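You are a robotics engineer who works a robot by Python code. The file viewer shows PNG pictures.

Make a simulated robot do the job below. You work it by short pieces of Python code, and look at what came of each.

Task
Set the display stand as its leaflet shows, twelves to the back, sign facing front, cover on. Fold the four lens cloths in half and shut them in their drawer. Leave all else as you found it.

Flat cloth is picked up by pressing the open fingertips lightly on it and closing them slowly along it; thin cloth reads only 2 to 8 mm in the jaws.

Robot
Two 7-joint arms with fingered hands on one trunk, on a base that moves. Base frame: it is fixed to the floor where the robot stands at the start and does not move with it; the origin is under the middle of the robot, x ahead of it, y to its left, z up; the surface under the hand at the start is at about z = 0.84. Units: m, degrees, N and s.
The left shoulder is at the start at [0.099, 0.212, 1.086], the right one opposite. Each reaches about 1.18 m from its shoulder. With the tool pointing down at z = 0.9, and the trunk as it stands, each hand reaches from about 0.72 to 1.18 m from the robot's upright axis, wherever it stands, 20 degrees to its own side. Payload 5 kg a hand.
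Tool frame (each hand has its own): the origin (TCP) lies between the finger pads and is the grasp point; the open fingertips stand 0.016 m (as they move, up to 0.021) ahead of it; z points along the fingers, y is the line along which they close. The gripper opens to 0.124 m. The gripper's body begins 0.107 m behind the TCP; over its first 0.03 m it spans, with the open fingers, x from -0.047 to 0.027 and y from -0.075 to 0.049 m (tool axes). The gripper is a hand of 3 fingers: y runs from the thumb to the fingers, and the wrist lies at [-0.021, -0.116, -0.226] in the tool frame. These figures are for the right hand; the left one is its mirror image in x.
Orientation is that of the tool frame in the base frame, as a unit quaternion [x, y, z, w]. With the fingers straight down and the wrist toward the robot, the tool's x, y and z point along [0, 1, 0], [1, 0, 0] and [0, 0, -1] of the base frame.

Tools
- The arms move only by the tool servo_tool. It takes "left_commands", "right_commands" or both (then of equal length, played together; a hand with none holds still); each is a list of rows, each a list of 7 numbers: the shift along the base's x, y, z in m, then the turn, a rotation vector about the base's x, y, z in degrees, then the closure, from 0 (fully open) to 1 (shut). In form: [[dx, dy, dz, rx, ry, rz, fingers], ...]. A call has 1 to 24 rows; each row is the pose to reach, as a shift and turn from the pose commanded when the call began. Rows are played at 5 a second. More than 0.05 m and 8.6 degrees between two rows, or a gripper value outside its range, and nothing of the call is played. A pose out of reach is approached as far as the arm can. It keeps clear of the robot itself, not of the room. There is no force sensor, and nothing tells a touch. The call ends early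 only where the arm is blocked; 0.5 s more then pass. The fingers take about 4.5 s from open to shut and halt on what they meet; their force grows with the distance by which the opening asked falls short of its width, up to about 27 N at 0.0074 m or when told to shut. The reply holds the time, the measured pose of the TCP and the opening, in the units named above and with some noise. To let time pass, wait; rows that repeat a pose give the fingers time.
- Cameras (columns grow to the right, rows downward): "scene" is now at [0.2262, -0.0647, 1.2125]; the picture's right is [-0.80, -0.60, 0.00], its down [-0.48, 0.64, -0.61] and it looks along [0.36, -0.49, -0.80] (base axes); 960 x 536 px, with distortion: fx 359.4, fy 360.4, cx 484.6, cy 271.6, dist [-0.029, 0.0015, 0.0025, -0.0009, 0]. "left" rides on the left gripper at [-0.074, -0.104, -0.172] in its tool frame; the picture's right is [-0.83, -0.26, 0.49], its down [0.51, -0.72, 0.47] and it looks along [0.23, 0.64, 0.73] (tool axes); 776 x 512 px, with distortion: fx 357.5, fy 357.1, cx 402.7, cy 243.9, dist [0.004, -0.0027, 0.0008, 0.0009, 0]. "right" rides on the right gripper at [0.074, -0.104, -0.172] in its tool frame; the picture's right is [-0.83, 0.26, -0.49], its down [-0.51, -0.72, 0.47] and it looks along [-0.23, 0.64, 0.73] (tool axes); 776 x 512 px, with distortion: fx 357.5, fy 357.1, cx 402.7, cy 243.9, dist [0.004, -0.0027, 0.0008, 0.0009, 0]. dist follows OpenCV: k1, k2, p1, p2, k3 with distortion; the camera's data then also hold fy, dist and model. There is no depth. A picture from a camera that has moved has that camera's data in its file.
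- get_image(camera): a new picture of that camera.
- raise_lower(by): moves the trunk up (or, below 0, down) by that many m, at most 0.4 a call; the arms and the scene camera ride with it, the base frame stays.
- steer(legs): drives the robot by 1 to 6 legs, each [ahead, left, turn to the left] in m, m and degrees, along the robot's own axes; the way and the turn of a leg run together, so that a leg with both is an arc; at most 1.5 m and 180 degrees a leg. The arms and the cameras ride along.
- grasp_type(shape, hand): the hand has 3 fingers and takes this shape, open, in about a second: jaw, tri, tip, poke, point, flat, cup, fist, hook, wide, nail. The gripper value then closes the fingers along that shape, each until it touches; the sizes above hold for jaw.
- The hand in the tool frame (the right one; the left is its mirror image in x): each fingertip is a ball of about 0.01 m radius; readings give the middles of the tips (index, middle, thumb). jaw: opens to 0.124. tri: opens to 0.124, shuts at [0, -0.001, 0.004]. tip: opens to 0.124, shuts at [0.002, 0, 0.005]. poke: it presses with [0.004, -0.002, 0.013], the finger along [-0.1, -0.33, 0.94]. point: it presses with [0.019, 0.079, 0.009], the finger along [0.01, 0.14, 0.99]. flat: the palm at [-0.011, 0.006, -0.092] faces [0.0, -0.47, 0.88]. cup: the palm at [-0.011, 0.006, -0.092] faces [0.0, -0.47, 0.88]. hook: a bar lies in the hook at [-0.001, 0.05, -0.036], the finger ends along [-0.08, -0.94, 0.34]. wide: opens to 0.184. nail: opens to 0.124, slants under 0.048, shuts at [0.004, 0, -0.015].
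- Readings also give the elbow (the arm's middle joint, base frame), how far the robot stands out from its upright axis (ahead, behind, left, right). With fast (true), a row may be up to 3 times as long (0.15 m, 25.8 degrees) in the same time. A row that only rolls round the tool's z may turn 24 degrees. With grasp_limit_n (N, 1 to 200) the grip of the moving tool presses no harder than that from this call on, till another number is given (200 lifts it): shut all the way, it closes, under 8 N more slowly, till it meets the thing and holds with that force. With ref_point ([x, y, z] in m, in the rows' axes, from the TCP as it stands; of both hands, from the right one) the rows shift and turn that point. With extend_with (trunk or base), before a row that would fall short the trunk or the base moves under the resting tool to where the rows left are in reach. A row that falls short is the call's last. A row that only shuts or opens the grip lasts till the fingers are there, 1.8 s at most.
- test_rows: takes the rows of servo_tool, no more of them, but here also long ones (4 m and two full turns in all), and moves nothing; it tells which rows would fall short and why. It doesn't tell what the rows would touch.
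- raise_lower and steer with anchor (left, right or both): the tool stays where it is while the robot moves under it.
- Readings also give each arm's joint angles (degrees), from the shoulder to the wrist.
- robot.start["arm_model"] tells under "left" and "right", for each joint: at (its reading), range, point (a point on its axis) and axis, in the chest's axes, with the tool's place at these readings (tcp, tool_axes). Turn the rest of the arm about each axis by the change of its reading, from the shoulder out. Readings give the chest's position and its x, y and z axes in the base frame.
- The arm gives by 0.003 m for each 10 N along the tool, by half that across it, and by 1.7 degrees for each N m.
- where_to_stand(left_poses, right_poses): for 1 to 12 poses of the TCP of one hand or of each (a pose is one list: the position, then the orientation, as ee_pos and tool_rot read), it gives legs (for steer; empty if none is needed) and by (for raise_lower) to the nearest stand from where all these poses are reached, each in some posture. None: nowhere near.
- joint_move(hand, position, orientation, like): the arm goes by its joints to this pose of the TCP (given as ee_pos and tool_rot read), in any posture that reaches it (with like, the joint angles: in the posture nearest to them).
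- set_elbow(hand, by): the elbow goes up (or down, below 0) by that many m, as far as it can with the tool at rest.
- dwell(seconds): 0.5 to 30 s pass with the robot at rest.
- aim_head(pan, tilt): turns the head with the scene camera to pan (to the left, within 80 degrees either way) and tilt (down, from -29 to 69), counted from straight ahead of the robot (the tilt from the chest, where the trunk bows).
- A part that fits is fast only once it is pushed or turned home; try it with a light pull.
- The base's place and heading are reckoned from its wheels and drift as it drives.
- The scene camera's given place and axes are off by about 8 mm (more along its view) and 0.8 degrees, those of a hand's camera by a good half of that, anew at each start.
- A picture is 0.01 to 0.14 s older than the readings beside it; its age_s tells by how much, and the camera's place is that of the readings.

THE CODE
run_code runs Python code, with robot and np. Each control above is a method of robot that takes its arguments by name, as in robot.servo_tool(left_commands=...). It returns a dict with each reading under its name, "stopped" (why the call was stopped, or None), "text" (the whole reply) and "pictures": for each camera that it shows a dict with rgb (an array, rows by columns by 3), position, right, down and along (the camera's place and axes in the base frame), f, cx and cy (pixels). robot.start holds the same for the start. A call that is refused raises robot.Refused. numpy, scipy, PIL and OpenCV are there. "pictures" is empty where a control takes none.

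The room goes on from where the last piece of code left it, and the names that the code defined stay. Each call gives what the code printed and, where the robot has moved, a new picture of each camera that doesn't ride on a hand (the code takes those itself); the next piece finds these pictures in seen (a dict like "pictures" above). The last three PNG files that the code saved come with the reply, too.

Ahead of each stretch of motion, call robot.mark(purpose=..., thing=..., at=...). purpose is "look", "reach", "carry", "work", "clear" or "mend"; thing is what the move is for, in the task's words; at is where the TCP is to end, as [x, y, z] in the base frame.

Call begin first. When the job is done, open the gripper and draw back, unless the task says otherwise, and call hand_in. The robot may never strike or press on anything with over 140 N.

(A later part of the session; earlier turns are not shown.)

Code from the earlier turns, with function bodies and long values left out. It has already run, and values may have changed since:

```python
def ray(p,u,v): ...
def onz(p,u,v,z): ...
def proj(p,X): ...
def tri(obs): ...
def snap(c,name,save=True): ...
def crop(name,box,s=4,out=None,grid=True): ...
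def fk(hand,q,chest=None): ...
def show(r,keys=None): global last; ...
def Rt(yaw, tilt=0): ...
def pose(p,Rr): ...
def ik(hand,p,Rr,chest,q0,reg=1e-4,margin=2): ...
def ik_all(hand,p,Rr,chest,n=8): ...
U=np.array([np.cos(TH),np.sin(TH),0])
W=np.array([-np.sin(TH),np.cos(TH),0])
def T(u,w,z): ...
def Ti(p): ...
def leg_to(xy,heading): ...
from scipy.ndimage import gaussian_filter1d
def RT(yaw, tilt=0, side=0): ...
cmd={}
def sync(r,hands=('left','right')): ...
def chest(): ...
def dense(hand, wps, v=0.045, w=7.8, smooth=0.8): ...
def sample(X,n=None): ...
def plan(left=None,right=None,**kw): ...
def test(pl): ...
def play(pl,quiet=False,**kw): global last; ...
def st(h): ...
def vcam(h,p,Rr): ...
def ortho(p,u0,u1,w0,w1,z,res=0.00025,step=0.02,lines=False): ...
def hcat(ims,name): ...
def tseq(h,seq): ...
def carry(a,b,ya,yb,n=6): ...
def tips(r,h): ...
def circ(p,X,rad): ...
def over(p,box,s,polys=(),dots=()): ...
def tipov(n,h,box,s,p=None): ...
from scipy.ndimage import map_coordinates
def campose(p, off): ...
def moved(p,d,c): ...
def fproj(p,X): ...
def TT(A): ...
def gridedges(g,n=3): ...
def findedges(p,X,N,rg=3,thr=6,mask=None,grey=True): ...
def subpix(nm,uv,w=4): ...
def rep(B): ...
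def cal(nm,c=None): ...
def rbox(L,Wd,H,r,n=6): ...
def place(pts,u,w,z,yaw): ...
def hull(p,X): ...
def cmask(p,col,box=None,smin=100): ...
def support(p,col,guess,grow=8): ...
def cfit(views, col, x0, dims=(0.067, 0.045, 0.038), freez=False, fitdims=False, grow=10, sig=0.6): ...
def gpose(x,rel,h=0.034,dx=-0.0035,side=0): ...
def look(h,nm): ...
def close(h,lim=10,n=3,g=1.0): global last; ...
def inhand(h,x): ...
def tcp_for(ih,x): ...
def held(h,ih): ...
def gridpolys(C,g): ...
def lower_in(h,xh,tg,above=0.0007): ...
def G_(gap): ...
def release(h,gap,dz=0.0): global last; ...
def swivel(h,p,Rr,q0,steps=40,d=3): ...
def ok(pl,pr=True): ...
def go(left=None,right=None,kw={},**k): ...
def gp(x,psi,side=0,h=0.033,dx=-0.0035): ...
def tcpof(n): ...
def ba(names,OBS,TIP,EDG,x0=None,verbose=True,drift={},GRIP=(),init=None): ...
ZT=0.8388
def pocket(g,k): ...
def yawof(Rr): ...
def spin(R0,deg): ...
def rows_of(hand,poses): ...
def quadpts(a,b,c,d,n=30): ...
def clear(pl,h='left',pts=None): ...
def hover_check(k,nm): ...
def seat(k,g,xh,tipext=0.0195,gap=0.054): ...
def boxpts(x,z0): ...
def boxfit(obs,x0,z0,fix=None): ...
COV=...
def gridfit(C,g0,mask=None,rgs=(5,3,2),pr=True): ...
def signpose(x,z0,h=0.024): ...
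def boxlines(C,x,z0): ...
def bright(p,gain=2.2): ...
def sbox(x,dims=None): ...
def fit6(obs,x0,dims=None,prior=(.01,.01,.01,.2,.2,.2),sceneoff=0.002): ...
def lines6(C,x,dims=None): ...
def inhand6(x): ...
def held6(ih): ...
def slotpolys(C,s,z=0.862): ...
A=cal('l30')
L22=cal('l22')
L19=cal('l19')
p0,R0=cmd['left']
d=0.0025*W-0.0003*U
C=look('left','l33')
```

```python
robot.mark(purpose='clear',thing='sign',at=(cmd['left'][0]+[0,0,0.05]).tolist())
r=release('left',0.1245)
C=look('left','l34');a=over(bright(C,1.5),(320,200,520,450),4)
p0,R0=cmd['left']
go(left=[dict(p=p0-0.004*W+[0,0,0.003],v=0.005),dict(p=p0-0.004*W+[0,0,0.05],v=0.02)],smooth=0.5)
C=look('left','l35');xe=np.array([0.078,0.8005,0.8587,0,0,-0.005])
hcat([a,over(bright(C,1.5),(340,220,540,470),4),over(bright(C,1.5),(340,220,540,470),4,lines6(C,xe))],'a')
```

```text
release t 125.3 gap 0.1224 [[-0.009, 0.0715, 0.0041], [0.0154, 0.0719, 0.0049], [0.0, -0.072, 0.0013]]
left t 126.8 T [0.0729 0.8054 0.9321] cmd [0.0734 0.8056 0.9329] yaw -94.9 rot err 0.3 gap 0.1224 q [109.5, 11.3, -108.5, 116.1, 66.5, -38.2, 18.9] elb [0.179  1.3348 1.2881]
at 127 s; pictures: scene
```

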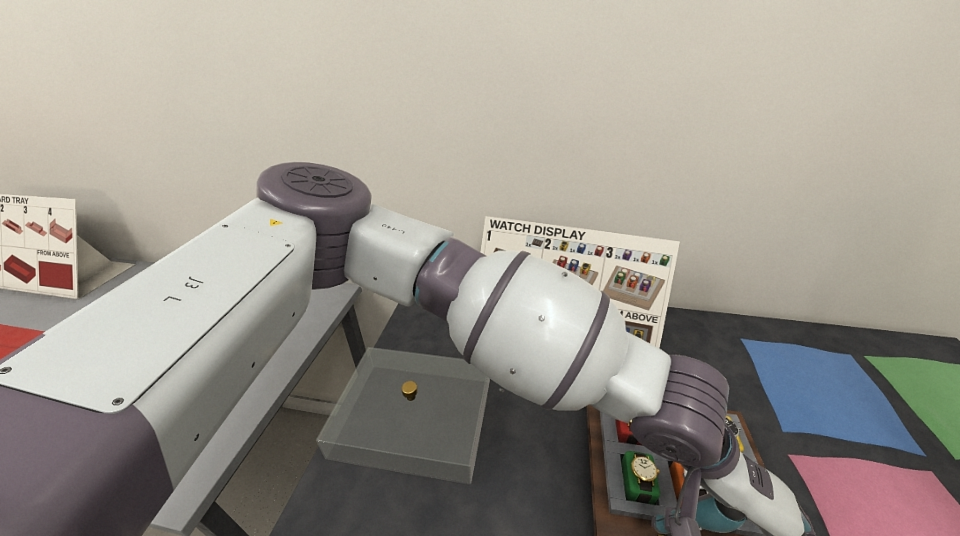

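View /workdir/runs/start0/a.png

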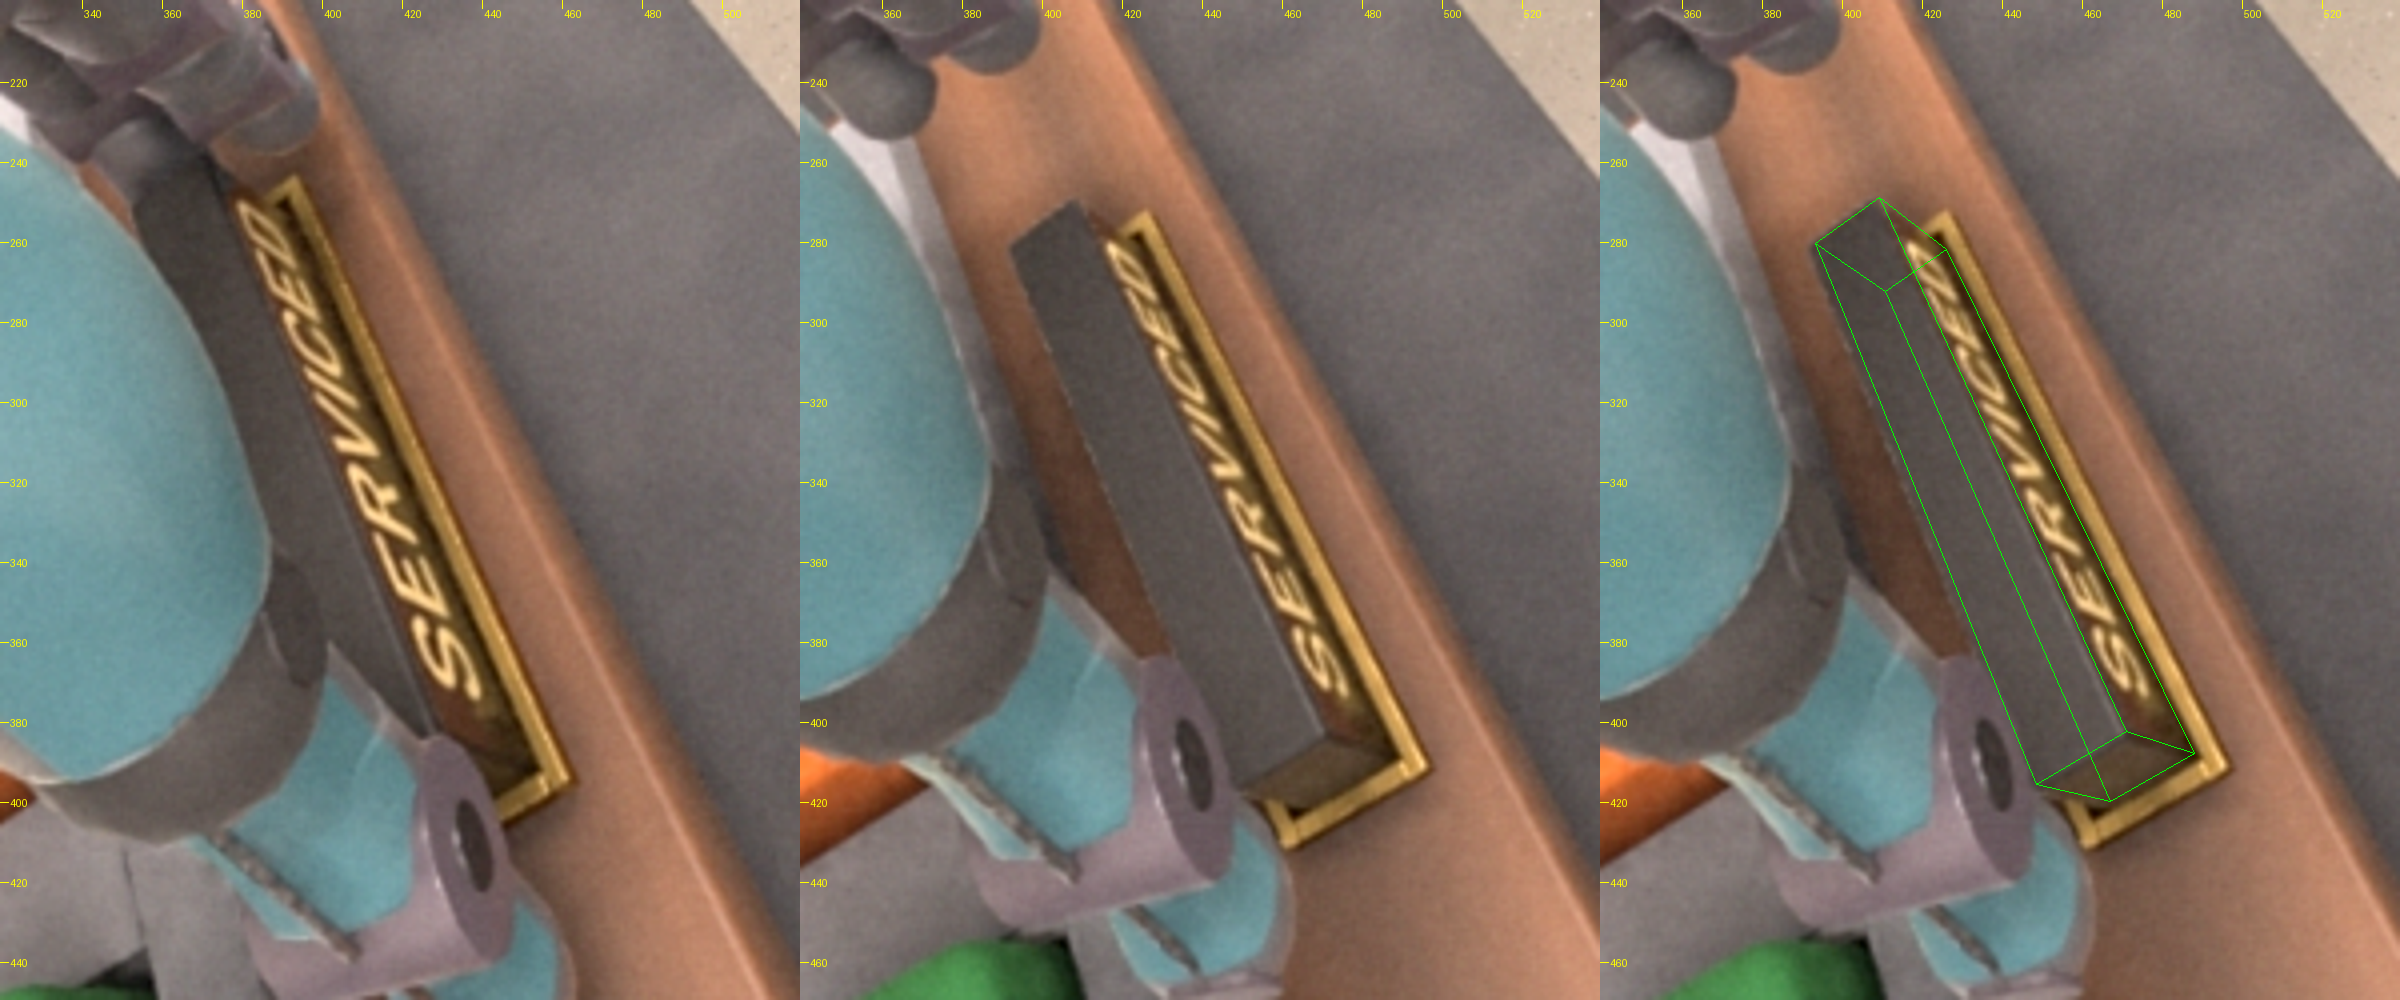

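```python
KN=np.array([0.2335,1.2858]);pk=T(*KN,0.930);Rg=RT(-90);pk=pk+Rg.apply([-0.002,0,0])
robot.mark(purpose='reach',thing='cover',at=pk.tolist())
go(left=[dict(p=T(0.11,0.9,0.975),g=G_(0.1)),dict(p=pk+[0,0,0.065]-0.03*W,R=Rg,g=G_(0.055)),dict(p=pk+[0,0,0.033],v=0.02)])
C=look('left','l36');S=look('scene','s8')
def covlines(C,x,z0=None,n=8):
    b=boxpts(x,z0) if z0 is not None else x
    out=[]
    for a,c in [('FLt','FRt'),('FRt','BRt'),('BRt','BLt'),('BLt','FLt'),('FLb','FRb'),('FRb','BRb'),('BRb','BLb'),('BLb','FLb'),('FLt','FLb'),('FRt','FRb'),('BLt','BLb'),('BRt','BRb')]:
        X=b[a]+np.linspace(0,1,n)[:,None]*(b[c]-b[a]);X=X[(X-C['position'])@C['along']>0.04]
        if len(X)>1: out.append(fproj(C,X))
    return out
over(bright(C,1.3),(0,0,776,512),2,covlines(C,COV,ZT)).save('a.png')
over(bright(C,1.3),(360,240,480,400),6).save('b.png')
```

```text
left t 130.2 T [0.2306 1.2853 0.963 ] cmd [0.2315 1.2858 0.963 ] yaw -90.1 rot err 0.4 gap 0.0551 q [112.2, 64.8, -107.4, 111.8, 116.8, -50.5, -57.8] elb [-0.0609  1.6926  1.304 ]
at 130 s; pictures: scene, a.png, b.png
```

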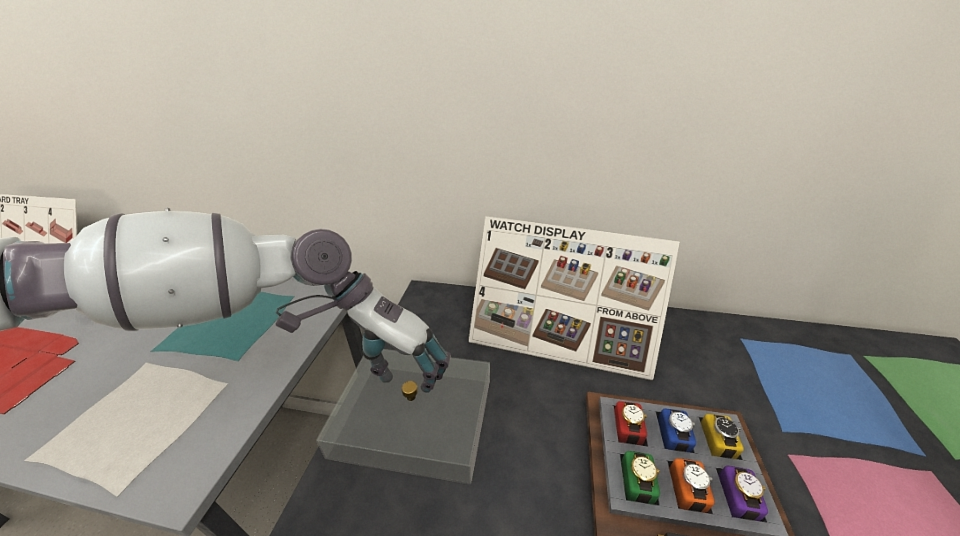

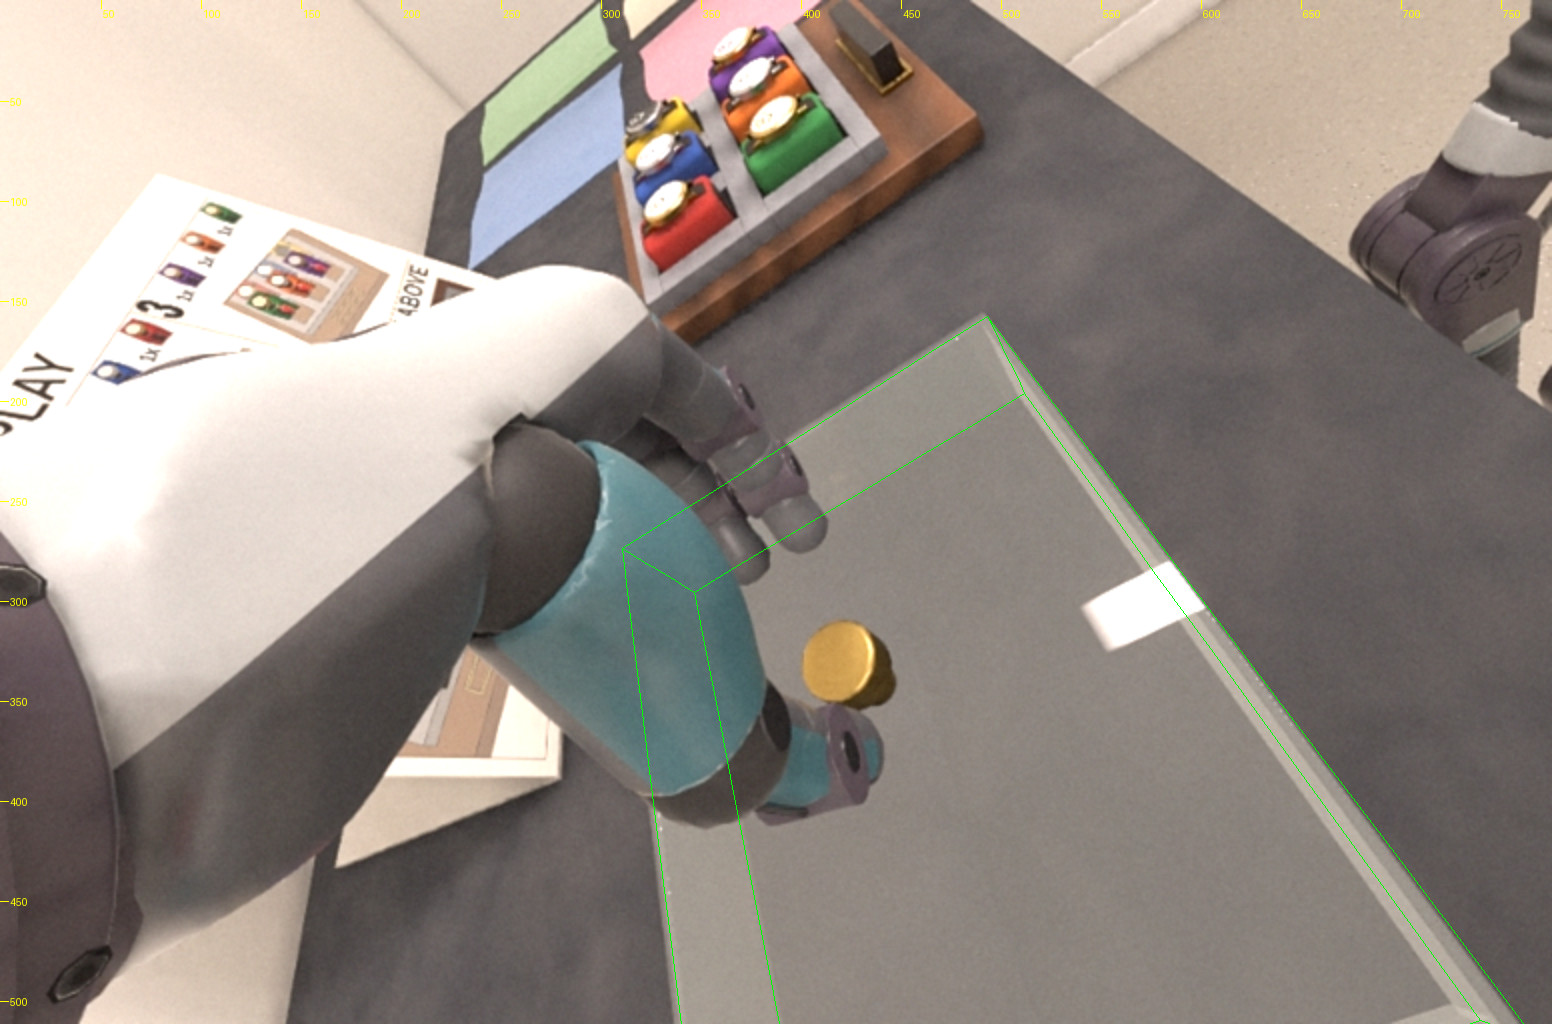

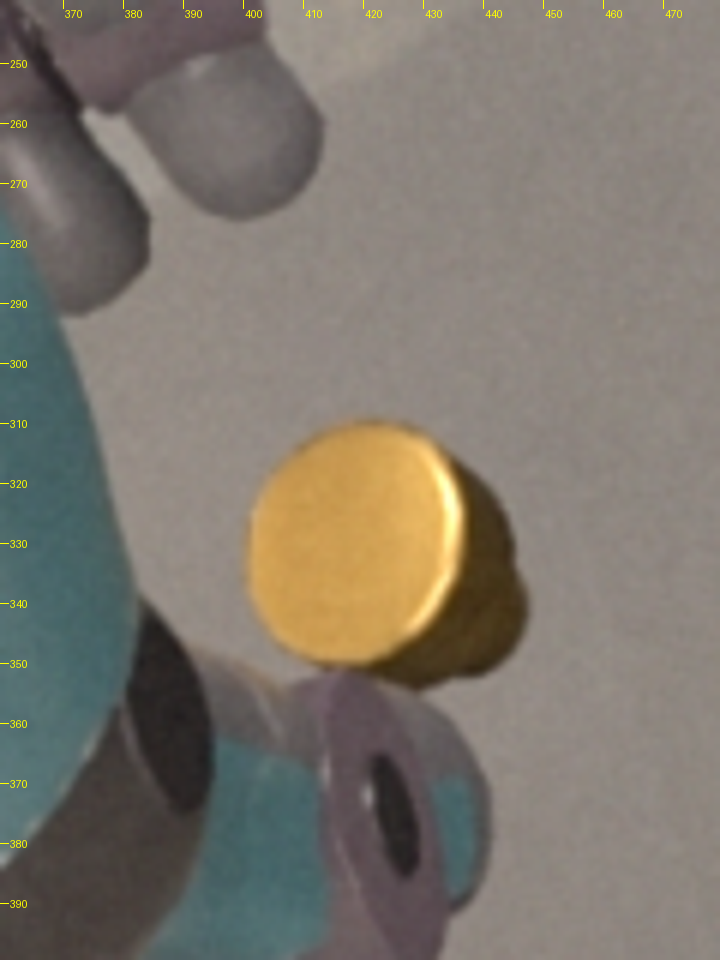

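```python
X,e=tri([(C,418.5,330),(S,408.8,386.6)]);print(Ti(X),e)
for z in (0.931,0.933): print(Ti(onz(C,418.5,330,z)),np.linalg.norm(onz(C,420.5,309.5,z)-onz(C,416.5,350.5,z)),Ti(onz(C,426.5,335,z-0.012)))
kk=Ti(onz(C,418.5,330,0.932))
pk=T(kk[0],kk[1],0.930)+Rg.apply([-0.0025,0.001,0])
go(left=[dict(p=pk,v=0.016,g=G_(0.045))])
r=close('left',22,1);r=close('left',22,1) if last['left_finger_gap']>0.03 else r
C=look('left','l37');S=look('scene','s9')
hcat([over(bright(C,1.3),(340,240,460,400),6),over(bright(S,1.5),(370,350,450,420),12)],'b')
over(bright(C,1.3),(0,0,776,512),2,covlines(C,COV,ZT)).save('a.png')
```

```text
[0.2329 1.2852 0.9327] [[1.4, 0.1], [0.3, -0.5]]
[0.2344 1.2838 0.931 ] 0.027687740677144176 [0.2344 1.2837 0.919 ]
[0.2337 1.2849 0.933 ] 0.027417973008355315 [0.2337 1.2847 0.921 ]
left t 131.4 T [0.231  1.2829 0.9294] cmd [0.2315 1.2834 0.93  ] yaw -90.1 rot err 0.3 gap 0.0443 q [109.6, 63.5, -108.8, 110.5, 115.9, -47.7, -59.3] elb [-0.0529  1.6878  1.2948]
 close t 132.9 gap 0.0184 [[-0.0079, 0.0145, 0.0054], [0.0143, 0.0145, 0.005], [-0.0003, -0.027, 0.0037]]
at 133 s; pictures: scene, b.png, a.png
```

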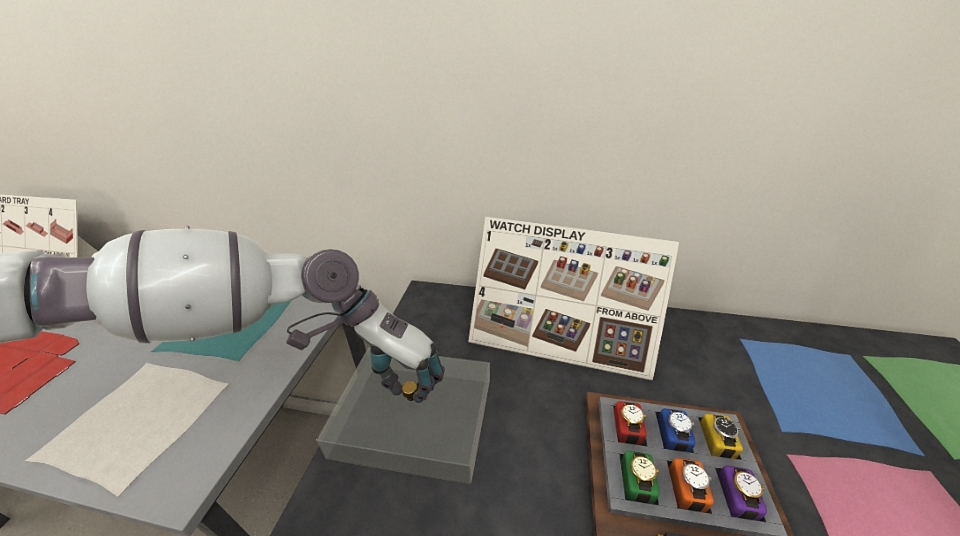

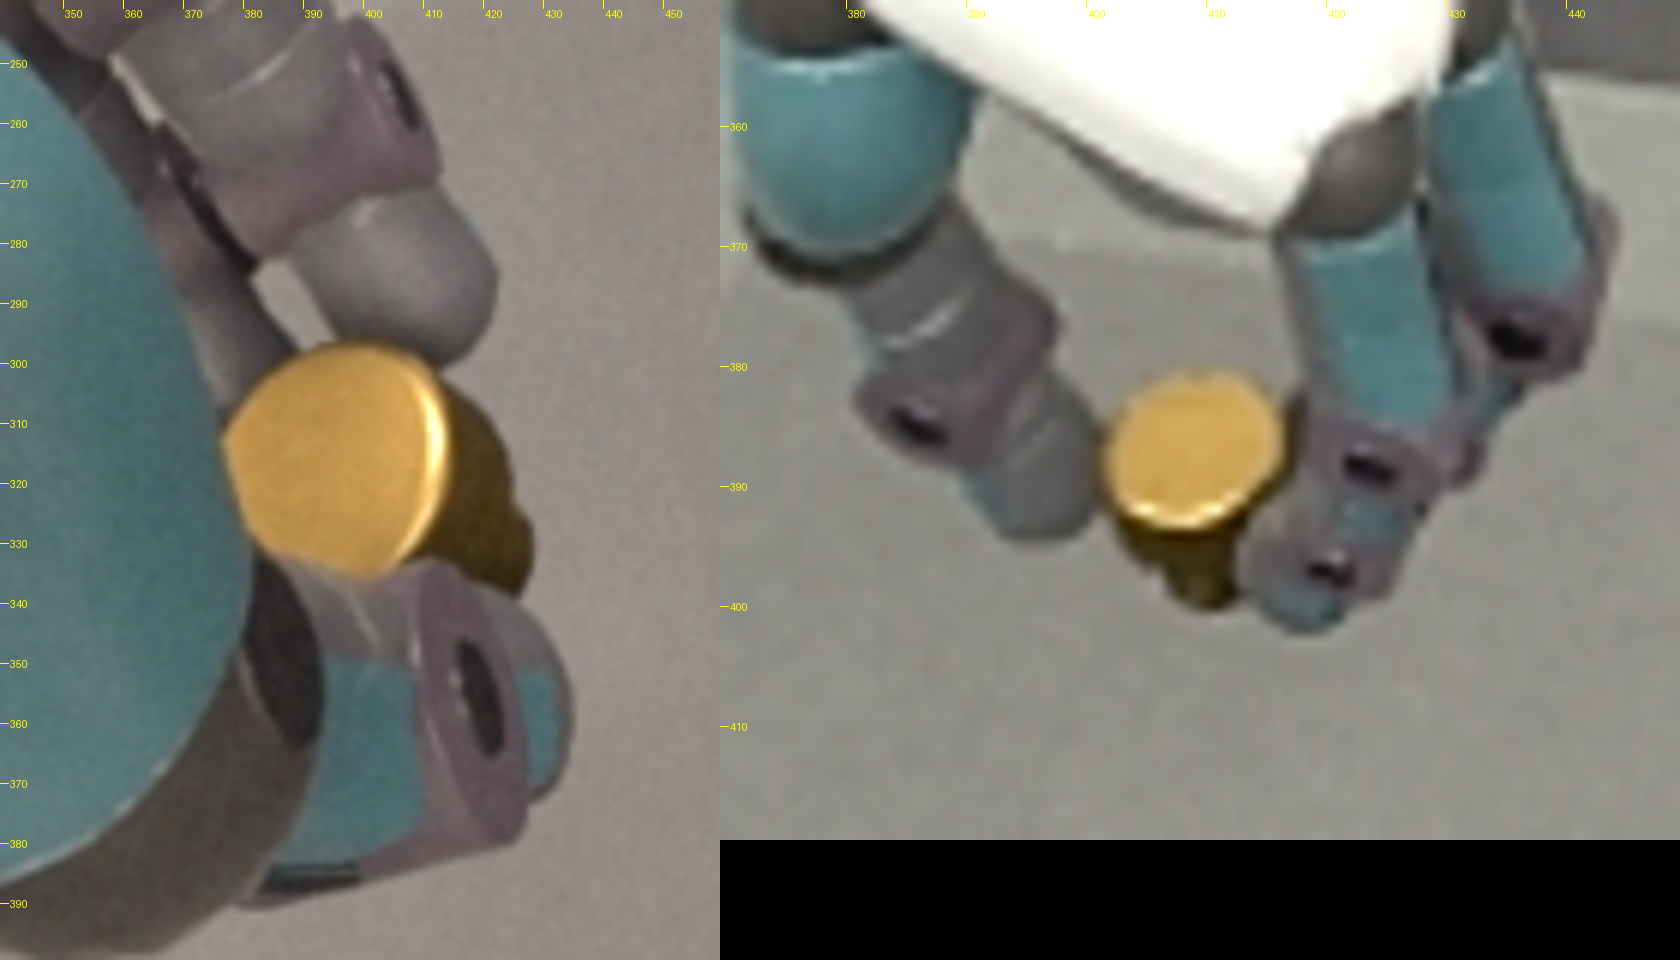

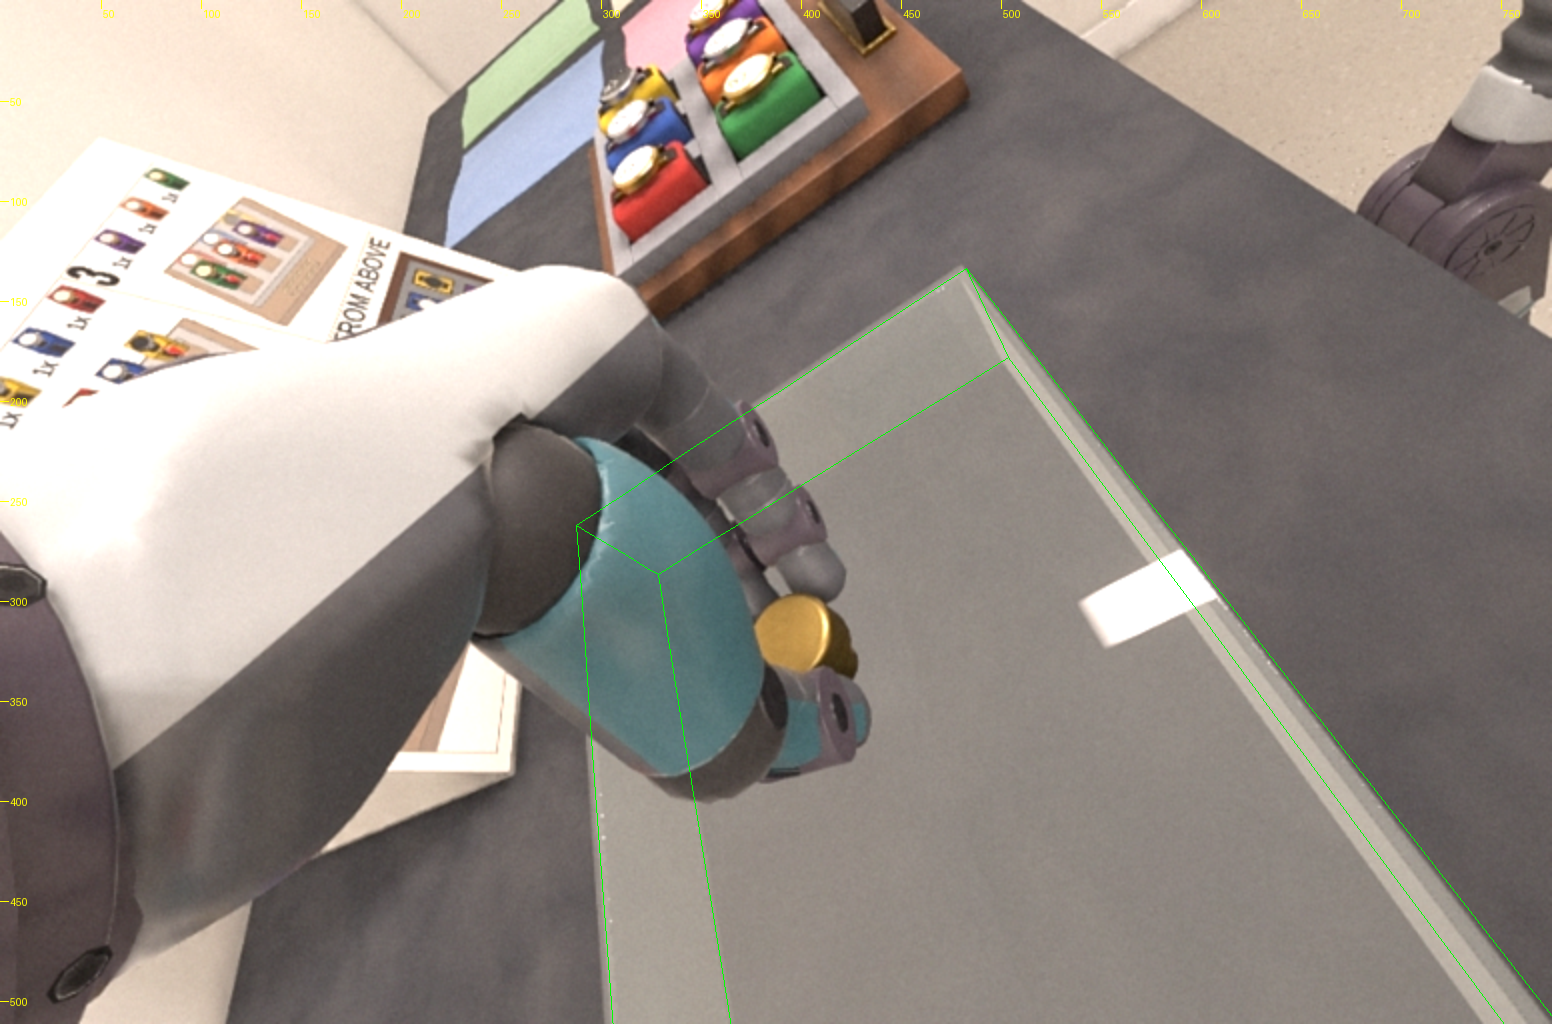

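```python
p0,R0=cmd['left']
robot.mark(purpose='carry',thing='cover',at=T(0.2095,0.799,0.95).tolist())
go(left=[dict(p=p0+[0,0,0.01],v=0.008),dict(p=p0+[0,0,0.10]-0.03*W,v=0.022)],smooth=1.0)
C=look('left','l38');S=look('scene','s10');print(last['left_fingertips'])
cv=COV.copy();cv[1]-=0.03
over(bright(C,1.3),(0,0,776,512),2,covlines(C,cv,ZT+0.1)).save('a.png')
over(bright(S,1.5),(280,290,540,480),6).save('b.png')
```

```text
left t 134.8 T [0.231  1.2519 1.0304] cmd [0.2315 1.2534 1.03  ] yaw -90.2 rot err 0.4 gap 0.0158 q [117.9, 62.9, -106.1, 114.4, 117.8, -53.1, -50.8] elb [-0.0491  1.6846  1.3311]
[[-0.0103, 0.0133, 0.005], [0.0143, 0.0145, 0.005], [0.0, -0.0247, 0.0029]]
at 135 s; pictures: scene, a.png, b.png
```

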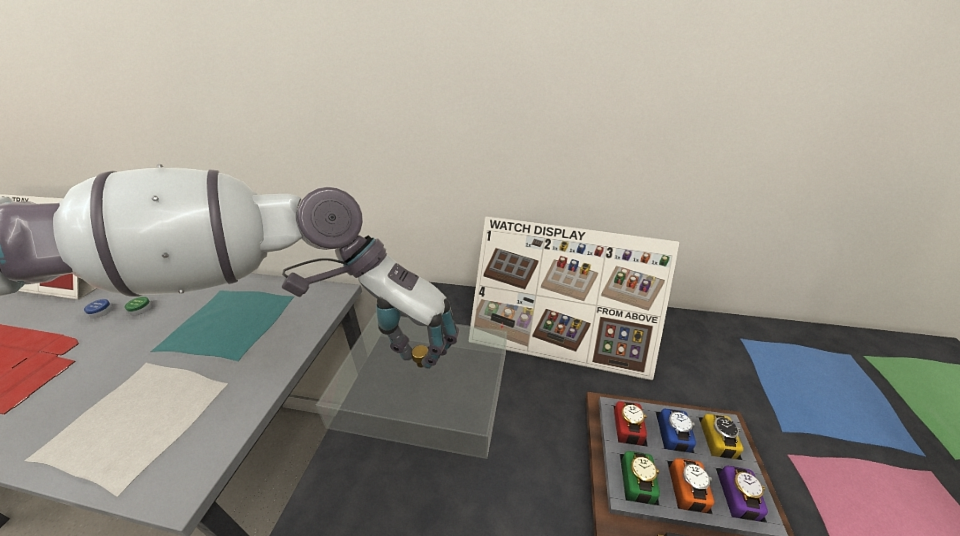

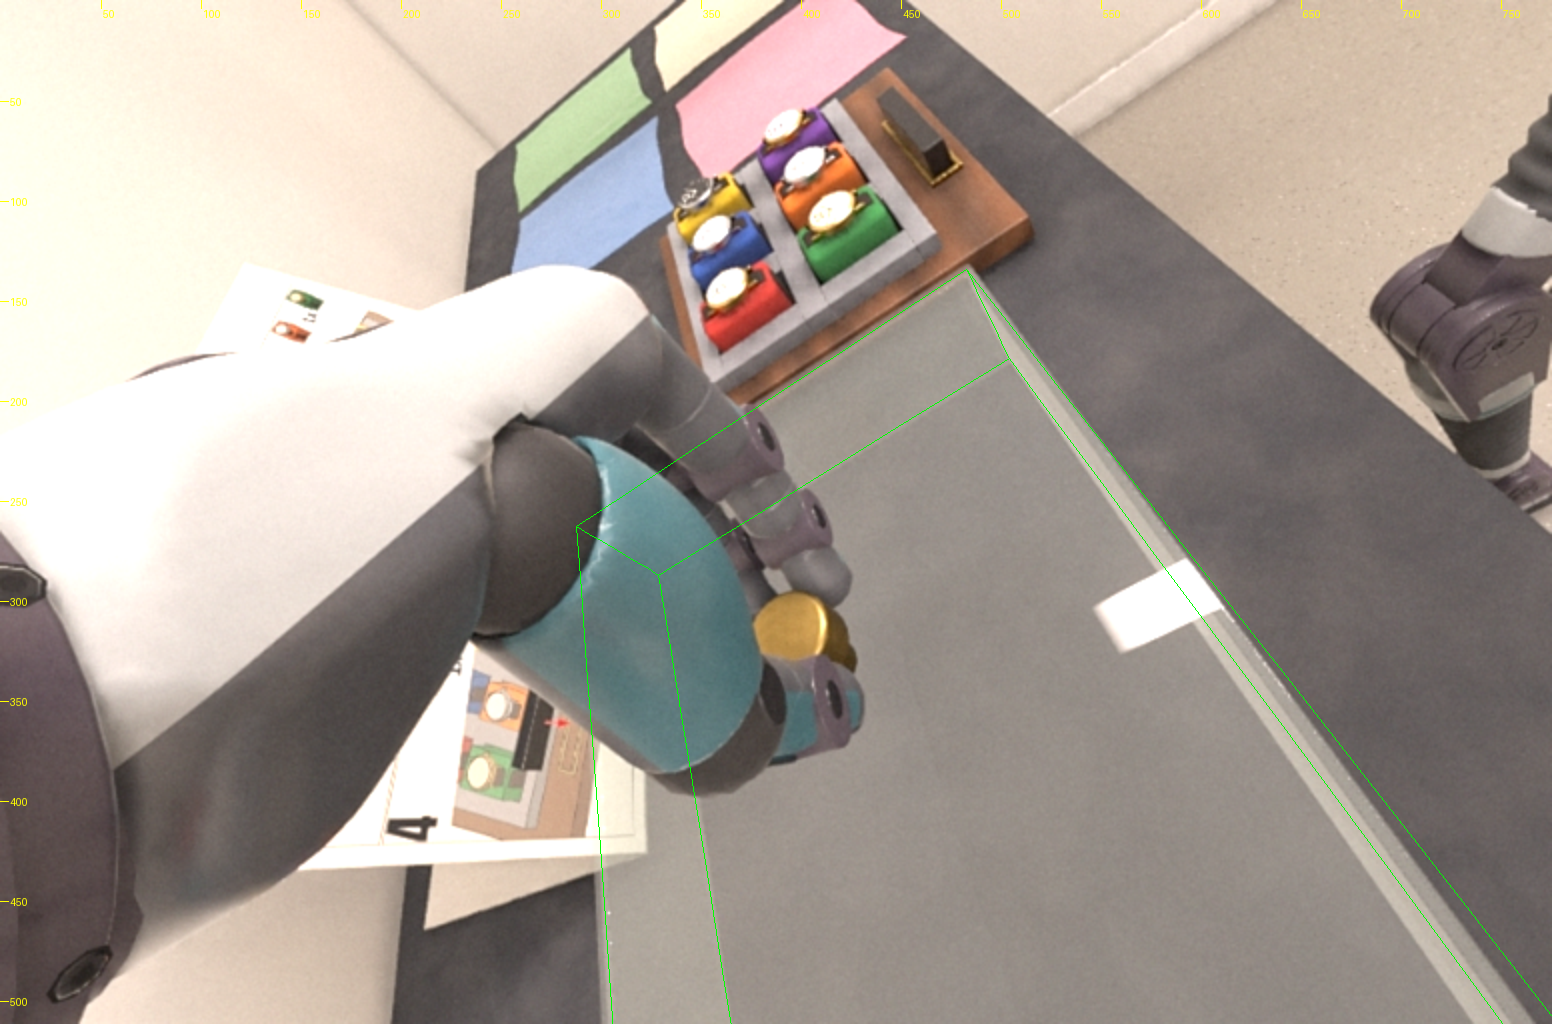

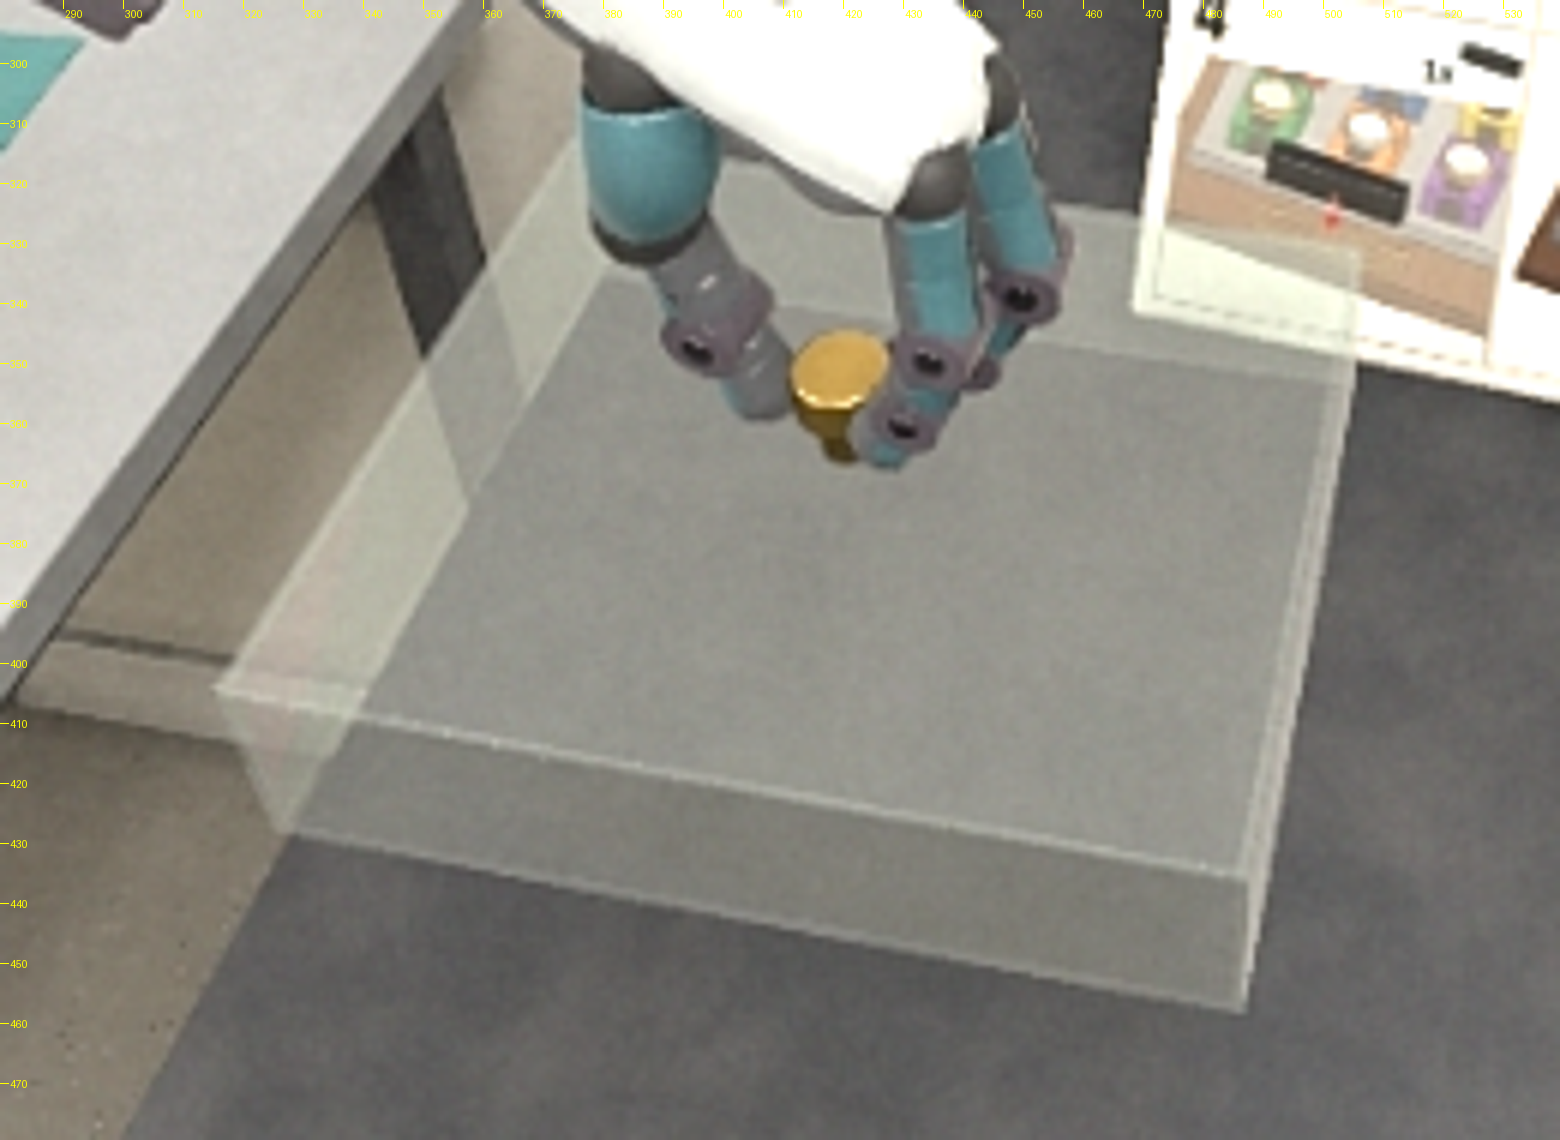

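```python
def prof(C,A,Bp,t,Nout,rg=10):
    X=A+(Bp-A)*t;a=fproj(C,X)[0];tt=fproj(C,X+1e-3*(Bp-A))[0]-a;tt/=np.linalg.norm(tt);n=np.array([-tt[1],tt[0]]);n*=np.sign((fproj(C,X+1e-3*Nout)[0]-a)@n)
    ss=np.arange(-rg,rg+.01,0.25);pts=a+ss[:,None,None]*n+np.linspace(-5,5,11)[None,:,None]*tt
    pr=map_coordinates(C['rgb'].astype(float).mean(2),[pts[...,1],pts[...,0]],order=1).mean(1);d=gaussian_filter1d(pr,2,order=1)*4
    pk=[i for i in range(2,len(d)-2) if abs(d[i])>1.8 and abs(d[i])>=abs(d[i-1]) and abs(d[i])>abs(d[i+1])]
    return [(round(ss[i],2),round(d[i],1)) for i in pk],a,n
for nm,cvv,z0 in (('l36',COV,ZT),('l37',COV,ZT),('l38',cv,ZT+0.1)):
    Cc=cal(nm);b=boxpts(cvv,z0);print(nm)
    for e,ts,N in ((('FRt','BRt'),(0.08,0.3),-W),(('FRb','BRb'),(0.1,0.35),-W),(('FRt','FLt'),(0.3,0.5,0.75),-U),(('FRb','FLb'),(0.3,0.75),-U),(('BRt','BLt'),(0.75,0.85),U),(('BRb','BLb'),(0.78,0.88),U)):
        for t in ts: pk,a,n=prof(Cc,b[e[0]],b[e[1]],t,N);print('  ',e,t,a.round(),[(float(x),float(y)) for x,y in pk])
hcat([over(bright(cal('l37'),1.5),(455,120,535,200),10),over(bright(cal('l37'),1.5),(696,432,776,512),10)],'a')
```

```text
l36
   ('FRt', 'BRt') 0.08 [477. 168.] [(-2.0, 7.5), (2.75, -12.8)]
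   ('FRt', 'BRt') 0.3 [433. 196.] [(-1.5, 3.7), (2.5, -12.6)]
   ('FRb', 'BRb') 0.1 [493. 208.] [(1.0, 2.8)]
   ('FRb', 'BRb') 0.35 [449. 234.] [(-0.25, 2.5), (1.0, 2.7)]
   ('FRt', 'FLt') 0.3 [539. 218.] [(-5.0, -10.3), (-0.5, -19.2)]
   ('FRt', 'FLt') 0.5 [580. 272.] [(-6.0, -9.2), (-0.75, -24.6)]
   ('FRt', 'FLt') 0.75 [653. 368.] [(-7.5, -11.1), (-1.0, -22.5)]
   ('FRb', 'FLb') 0.3 [554. 254.] [(-3.75, 17.2), (4.5, -9.7), (9.25, -20.9)]
   ('FRb', 'FLb') 0.75 [652. 389.] [(-5.25, 16.3), (5.5, -11.4)]
   ('BRt', 'BLt') 0.75 [339. 504.] [(-2.5, 3.7), (0.75, -10.3), (3.25, -18.0)]
   ('BRt', 'BLt') 0.85 [345. 554.] []
   ('BRb', 'BLb') 0.78 [389. 512.] [(-8.25, -7.6), (-3.5, -6.8), (-1.75, 2.1), (1.75, -7.3), (6.75, -8.1)]
   ('BRb', 'BLb') 0.88 [398. 555.] []
l37
   ('FRt', 'BRt') 0.08 [465. 146.] [(-2.5, 5.6), (0.5, -10.0), (2.75, -14.0)]
   ('FRt', 'BRt') 0.3 [418. 177.] [(-2.25, 4.4), (0.25, -8.6), (2.5, -11.7)]
   ('FRb', 'BRb') 0.1 [484. 191.] [(0.5, 3.2)]
   ('FRb', 'BRb') 0.35 [437. 220.] [(-0.75, 2.1), (0.5, 2.3)]
   ('FRt', 'FLt') 0.3 [530. 195.] [(-6.25, -10.6), (-1.0, -18.2)]
   ('FRt', 'FLt') 0.5 [576. 252.] [(-7.25, -10.5), (-1.5, -23.3)]
   ('FRt', 'FLt') 0.75 [659. 358.] [(-9.25, -10.6), (-2.0, -21.5)]
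   ('FRb', 'FLb') 0.3 [548. 238.] [(-4.5, 17.4), (6.0, -10.3)]
   ('FRb', 'FLb') 0.75 [656. 383.] [(-6.5, 16.7), (7.75, -11.8)]
   ('BRt', 'BLt') 0.75 [306. 513.] [(1.5, -10.3), (4.25, -4.6)]
   ('BRt', 'BLt') 0.85 [310. 571.] []
   ('BRb', 'BLb') 0.78 [366. 520.] []
   ('BRb', 'BLb') 0.88 [374. 569.] []
l38
   ('FRt', 'BRt') 0.08 [465. 146.] [(-3.25, 5.9), (0.0, -11.4), (2.25, -22.4), (4.75, 19.8), (6.75, -6.0), (9.25, -2.5)]
   ('FRt', 'BRt') 0.3 [418. 177.] [(-8.0, -1.9), (-3.0, 4.9), (0.0, -12.1), (2.25, -20.6), (4.75, 18.9), (7.0, -4.3), (8.75, -2.8)]
   ('FRb', 'BRb') 0.1 [484. 191.] [(-2.0, 4.8), (0.25, -2.2)]
   ('FRb', 'BRb') 0.35 [437. 220.] [(-1.75, 5.0), (0.75, -2.2)]
   ('FRt', 'FLt') 0.3 [531. 195.] [(-9.25, -3.3), (-4.5, -10.8), (0.5, -16.9)]
   ('FRt', 'FLt') 0.5 [576. 253.] [(-7.25, -10.0), (-1.25, -22.3)]
   ('FRt', 'FLt') 0.75 [659. 359.] [(-4.5, -22.7)]
   ('FRb', 'FLb') 0.3 [549. 239.] [(-2.5, 17.9), (1.5, -2.3), (6.5, -9.8)]
   ('FRb', 'FLb') 0.75 [657. 384.] [(-7.5, 18.7), (4.75, -11.4)]
   ('BRt', 'BLt') 0.75 [306. 513.] [(-5.75, -8.8), (2.5, -2.6), (5.75, -5.1), (7.75, -5.3)]
   ('BRt', 'BLt') 0.85 [311. 572.] []
   ('BRb', 'BLb') 0.78 [367. 521.] []
   ('BRb', 'BLb') 0.88 [375. 570.] []
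at 135 s; pictures: a.png
```

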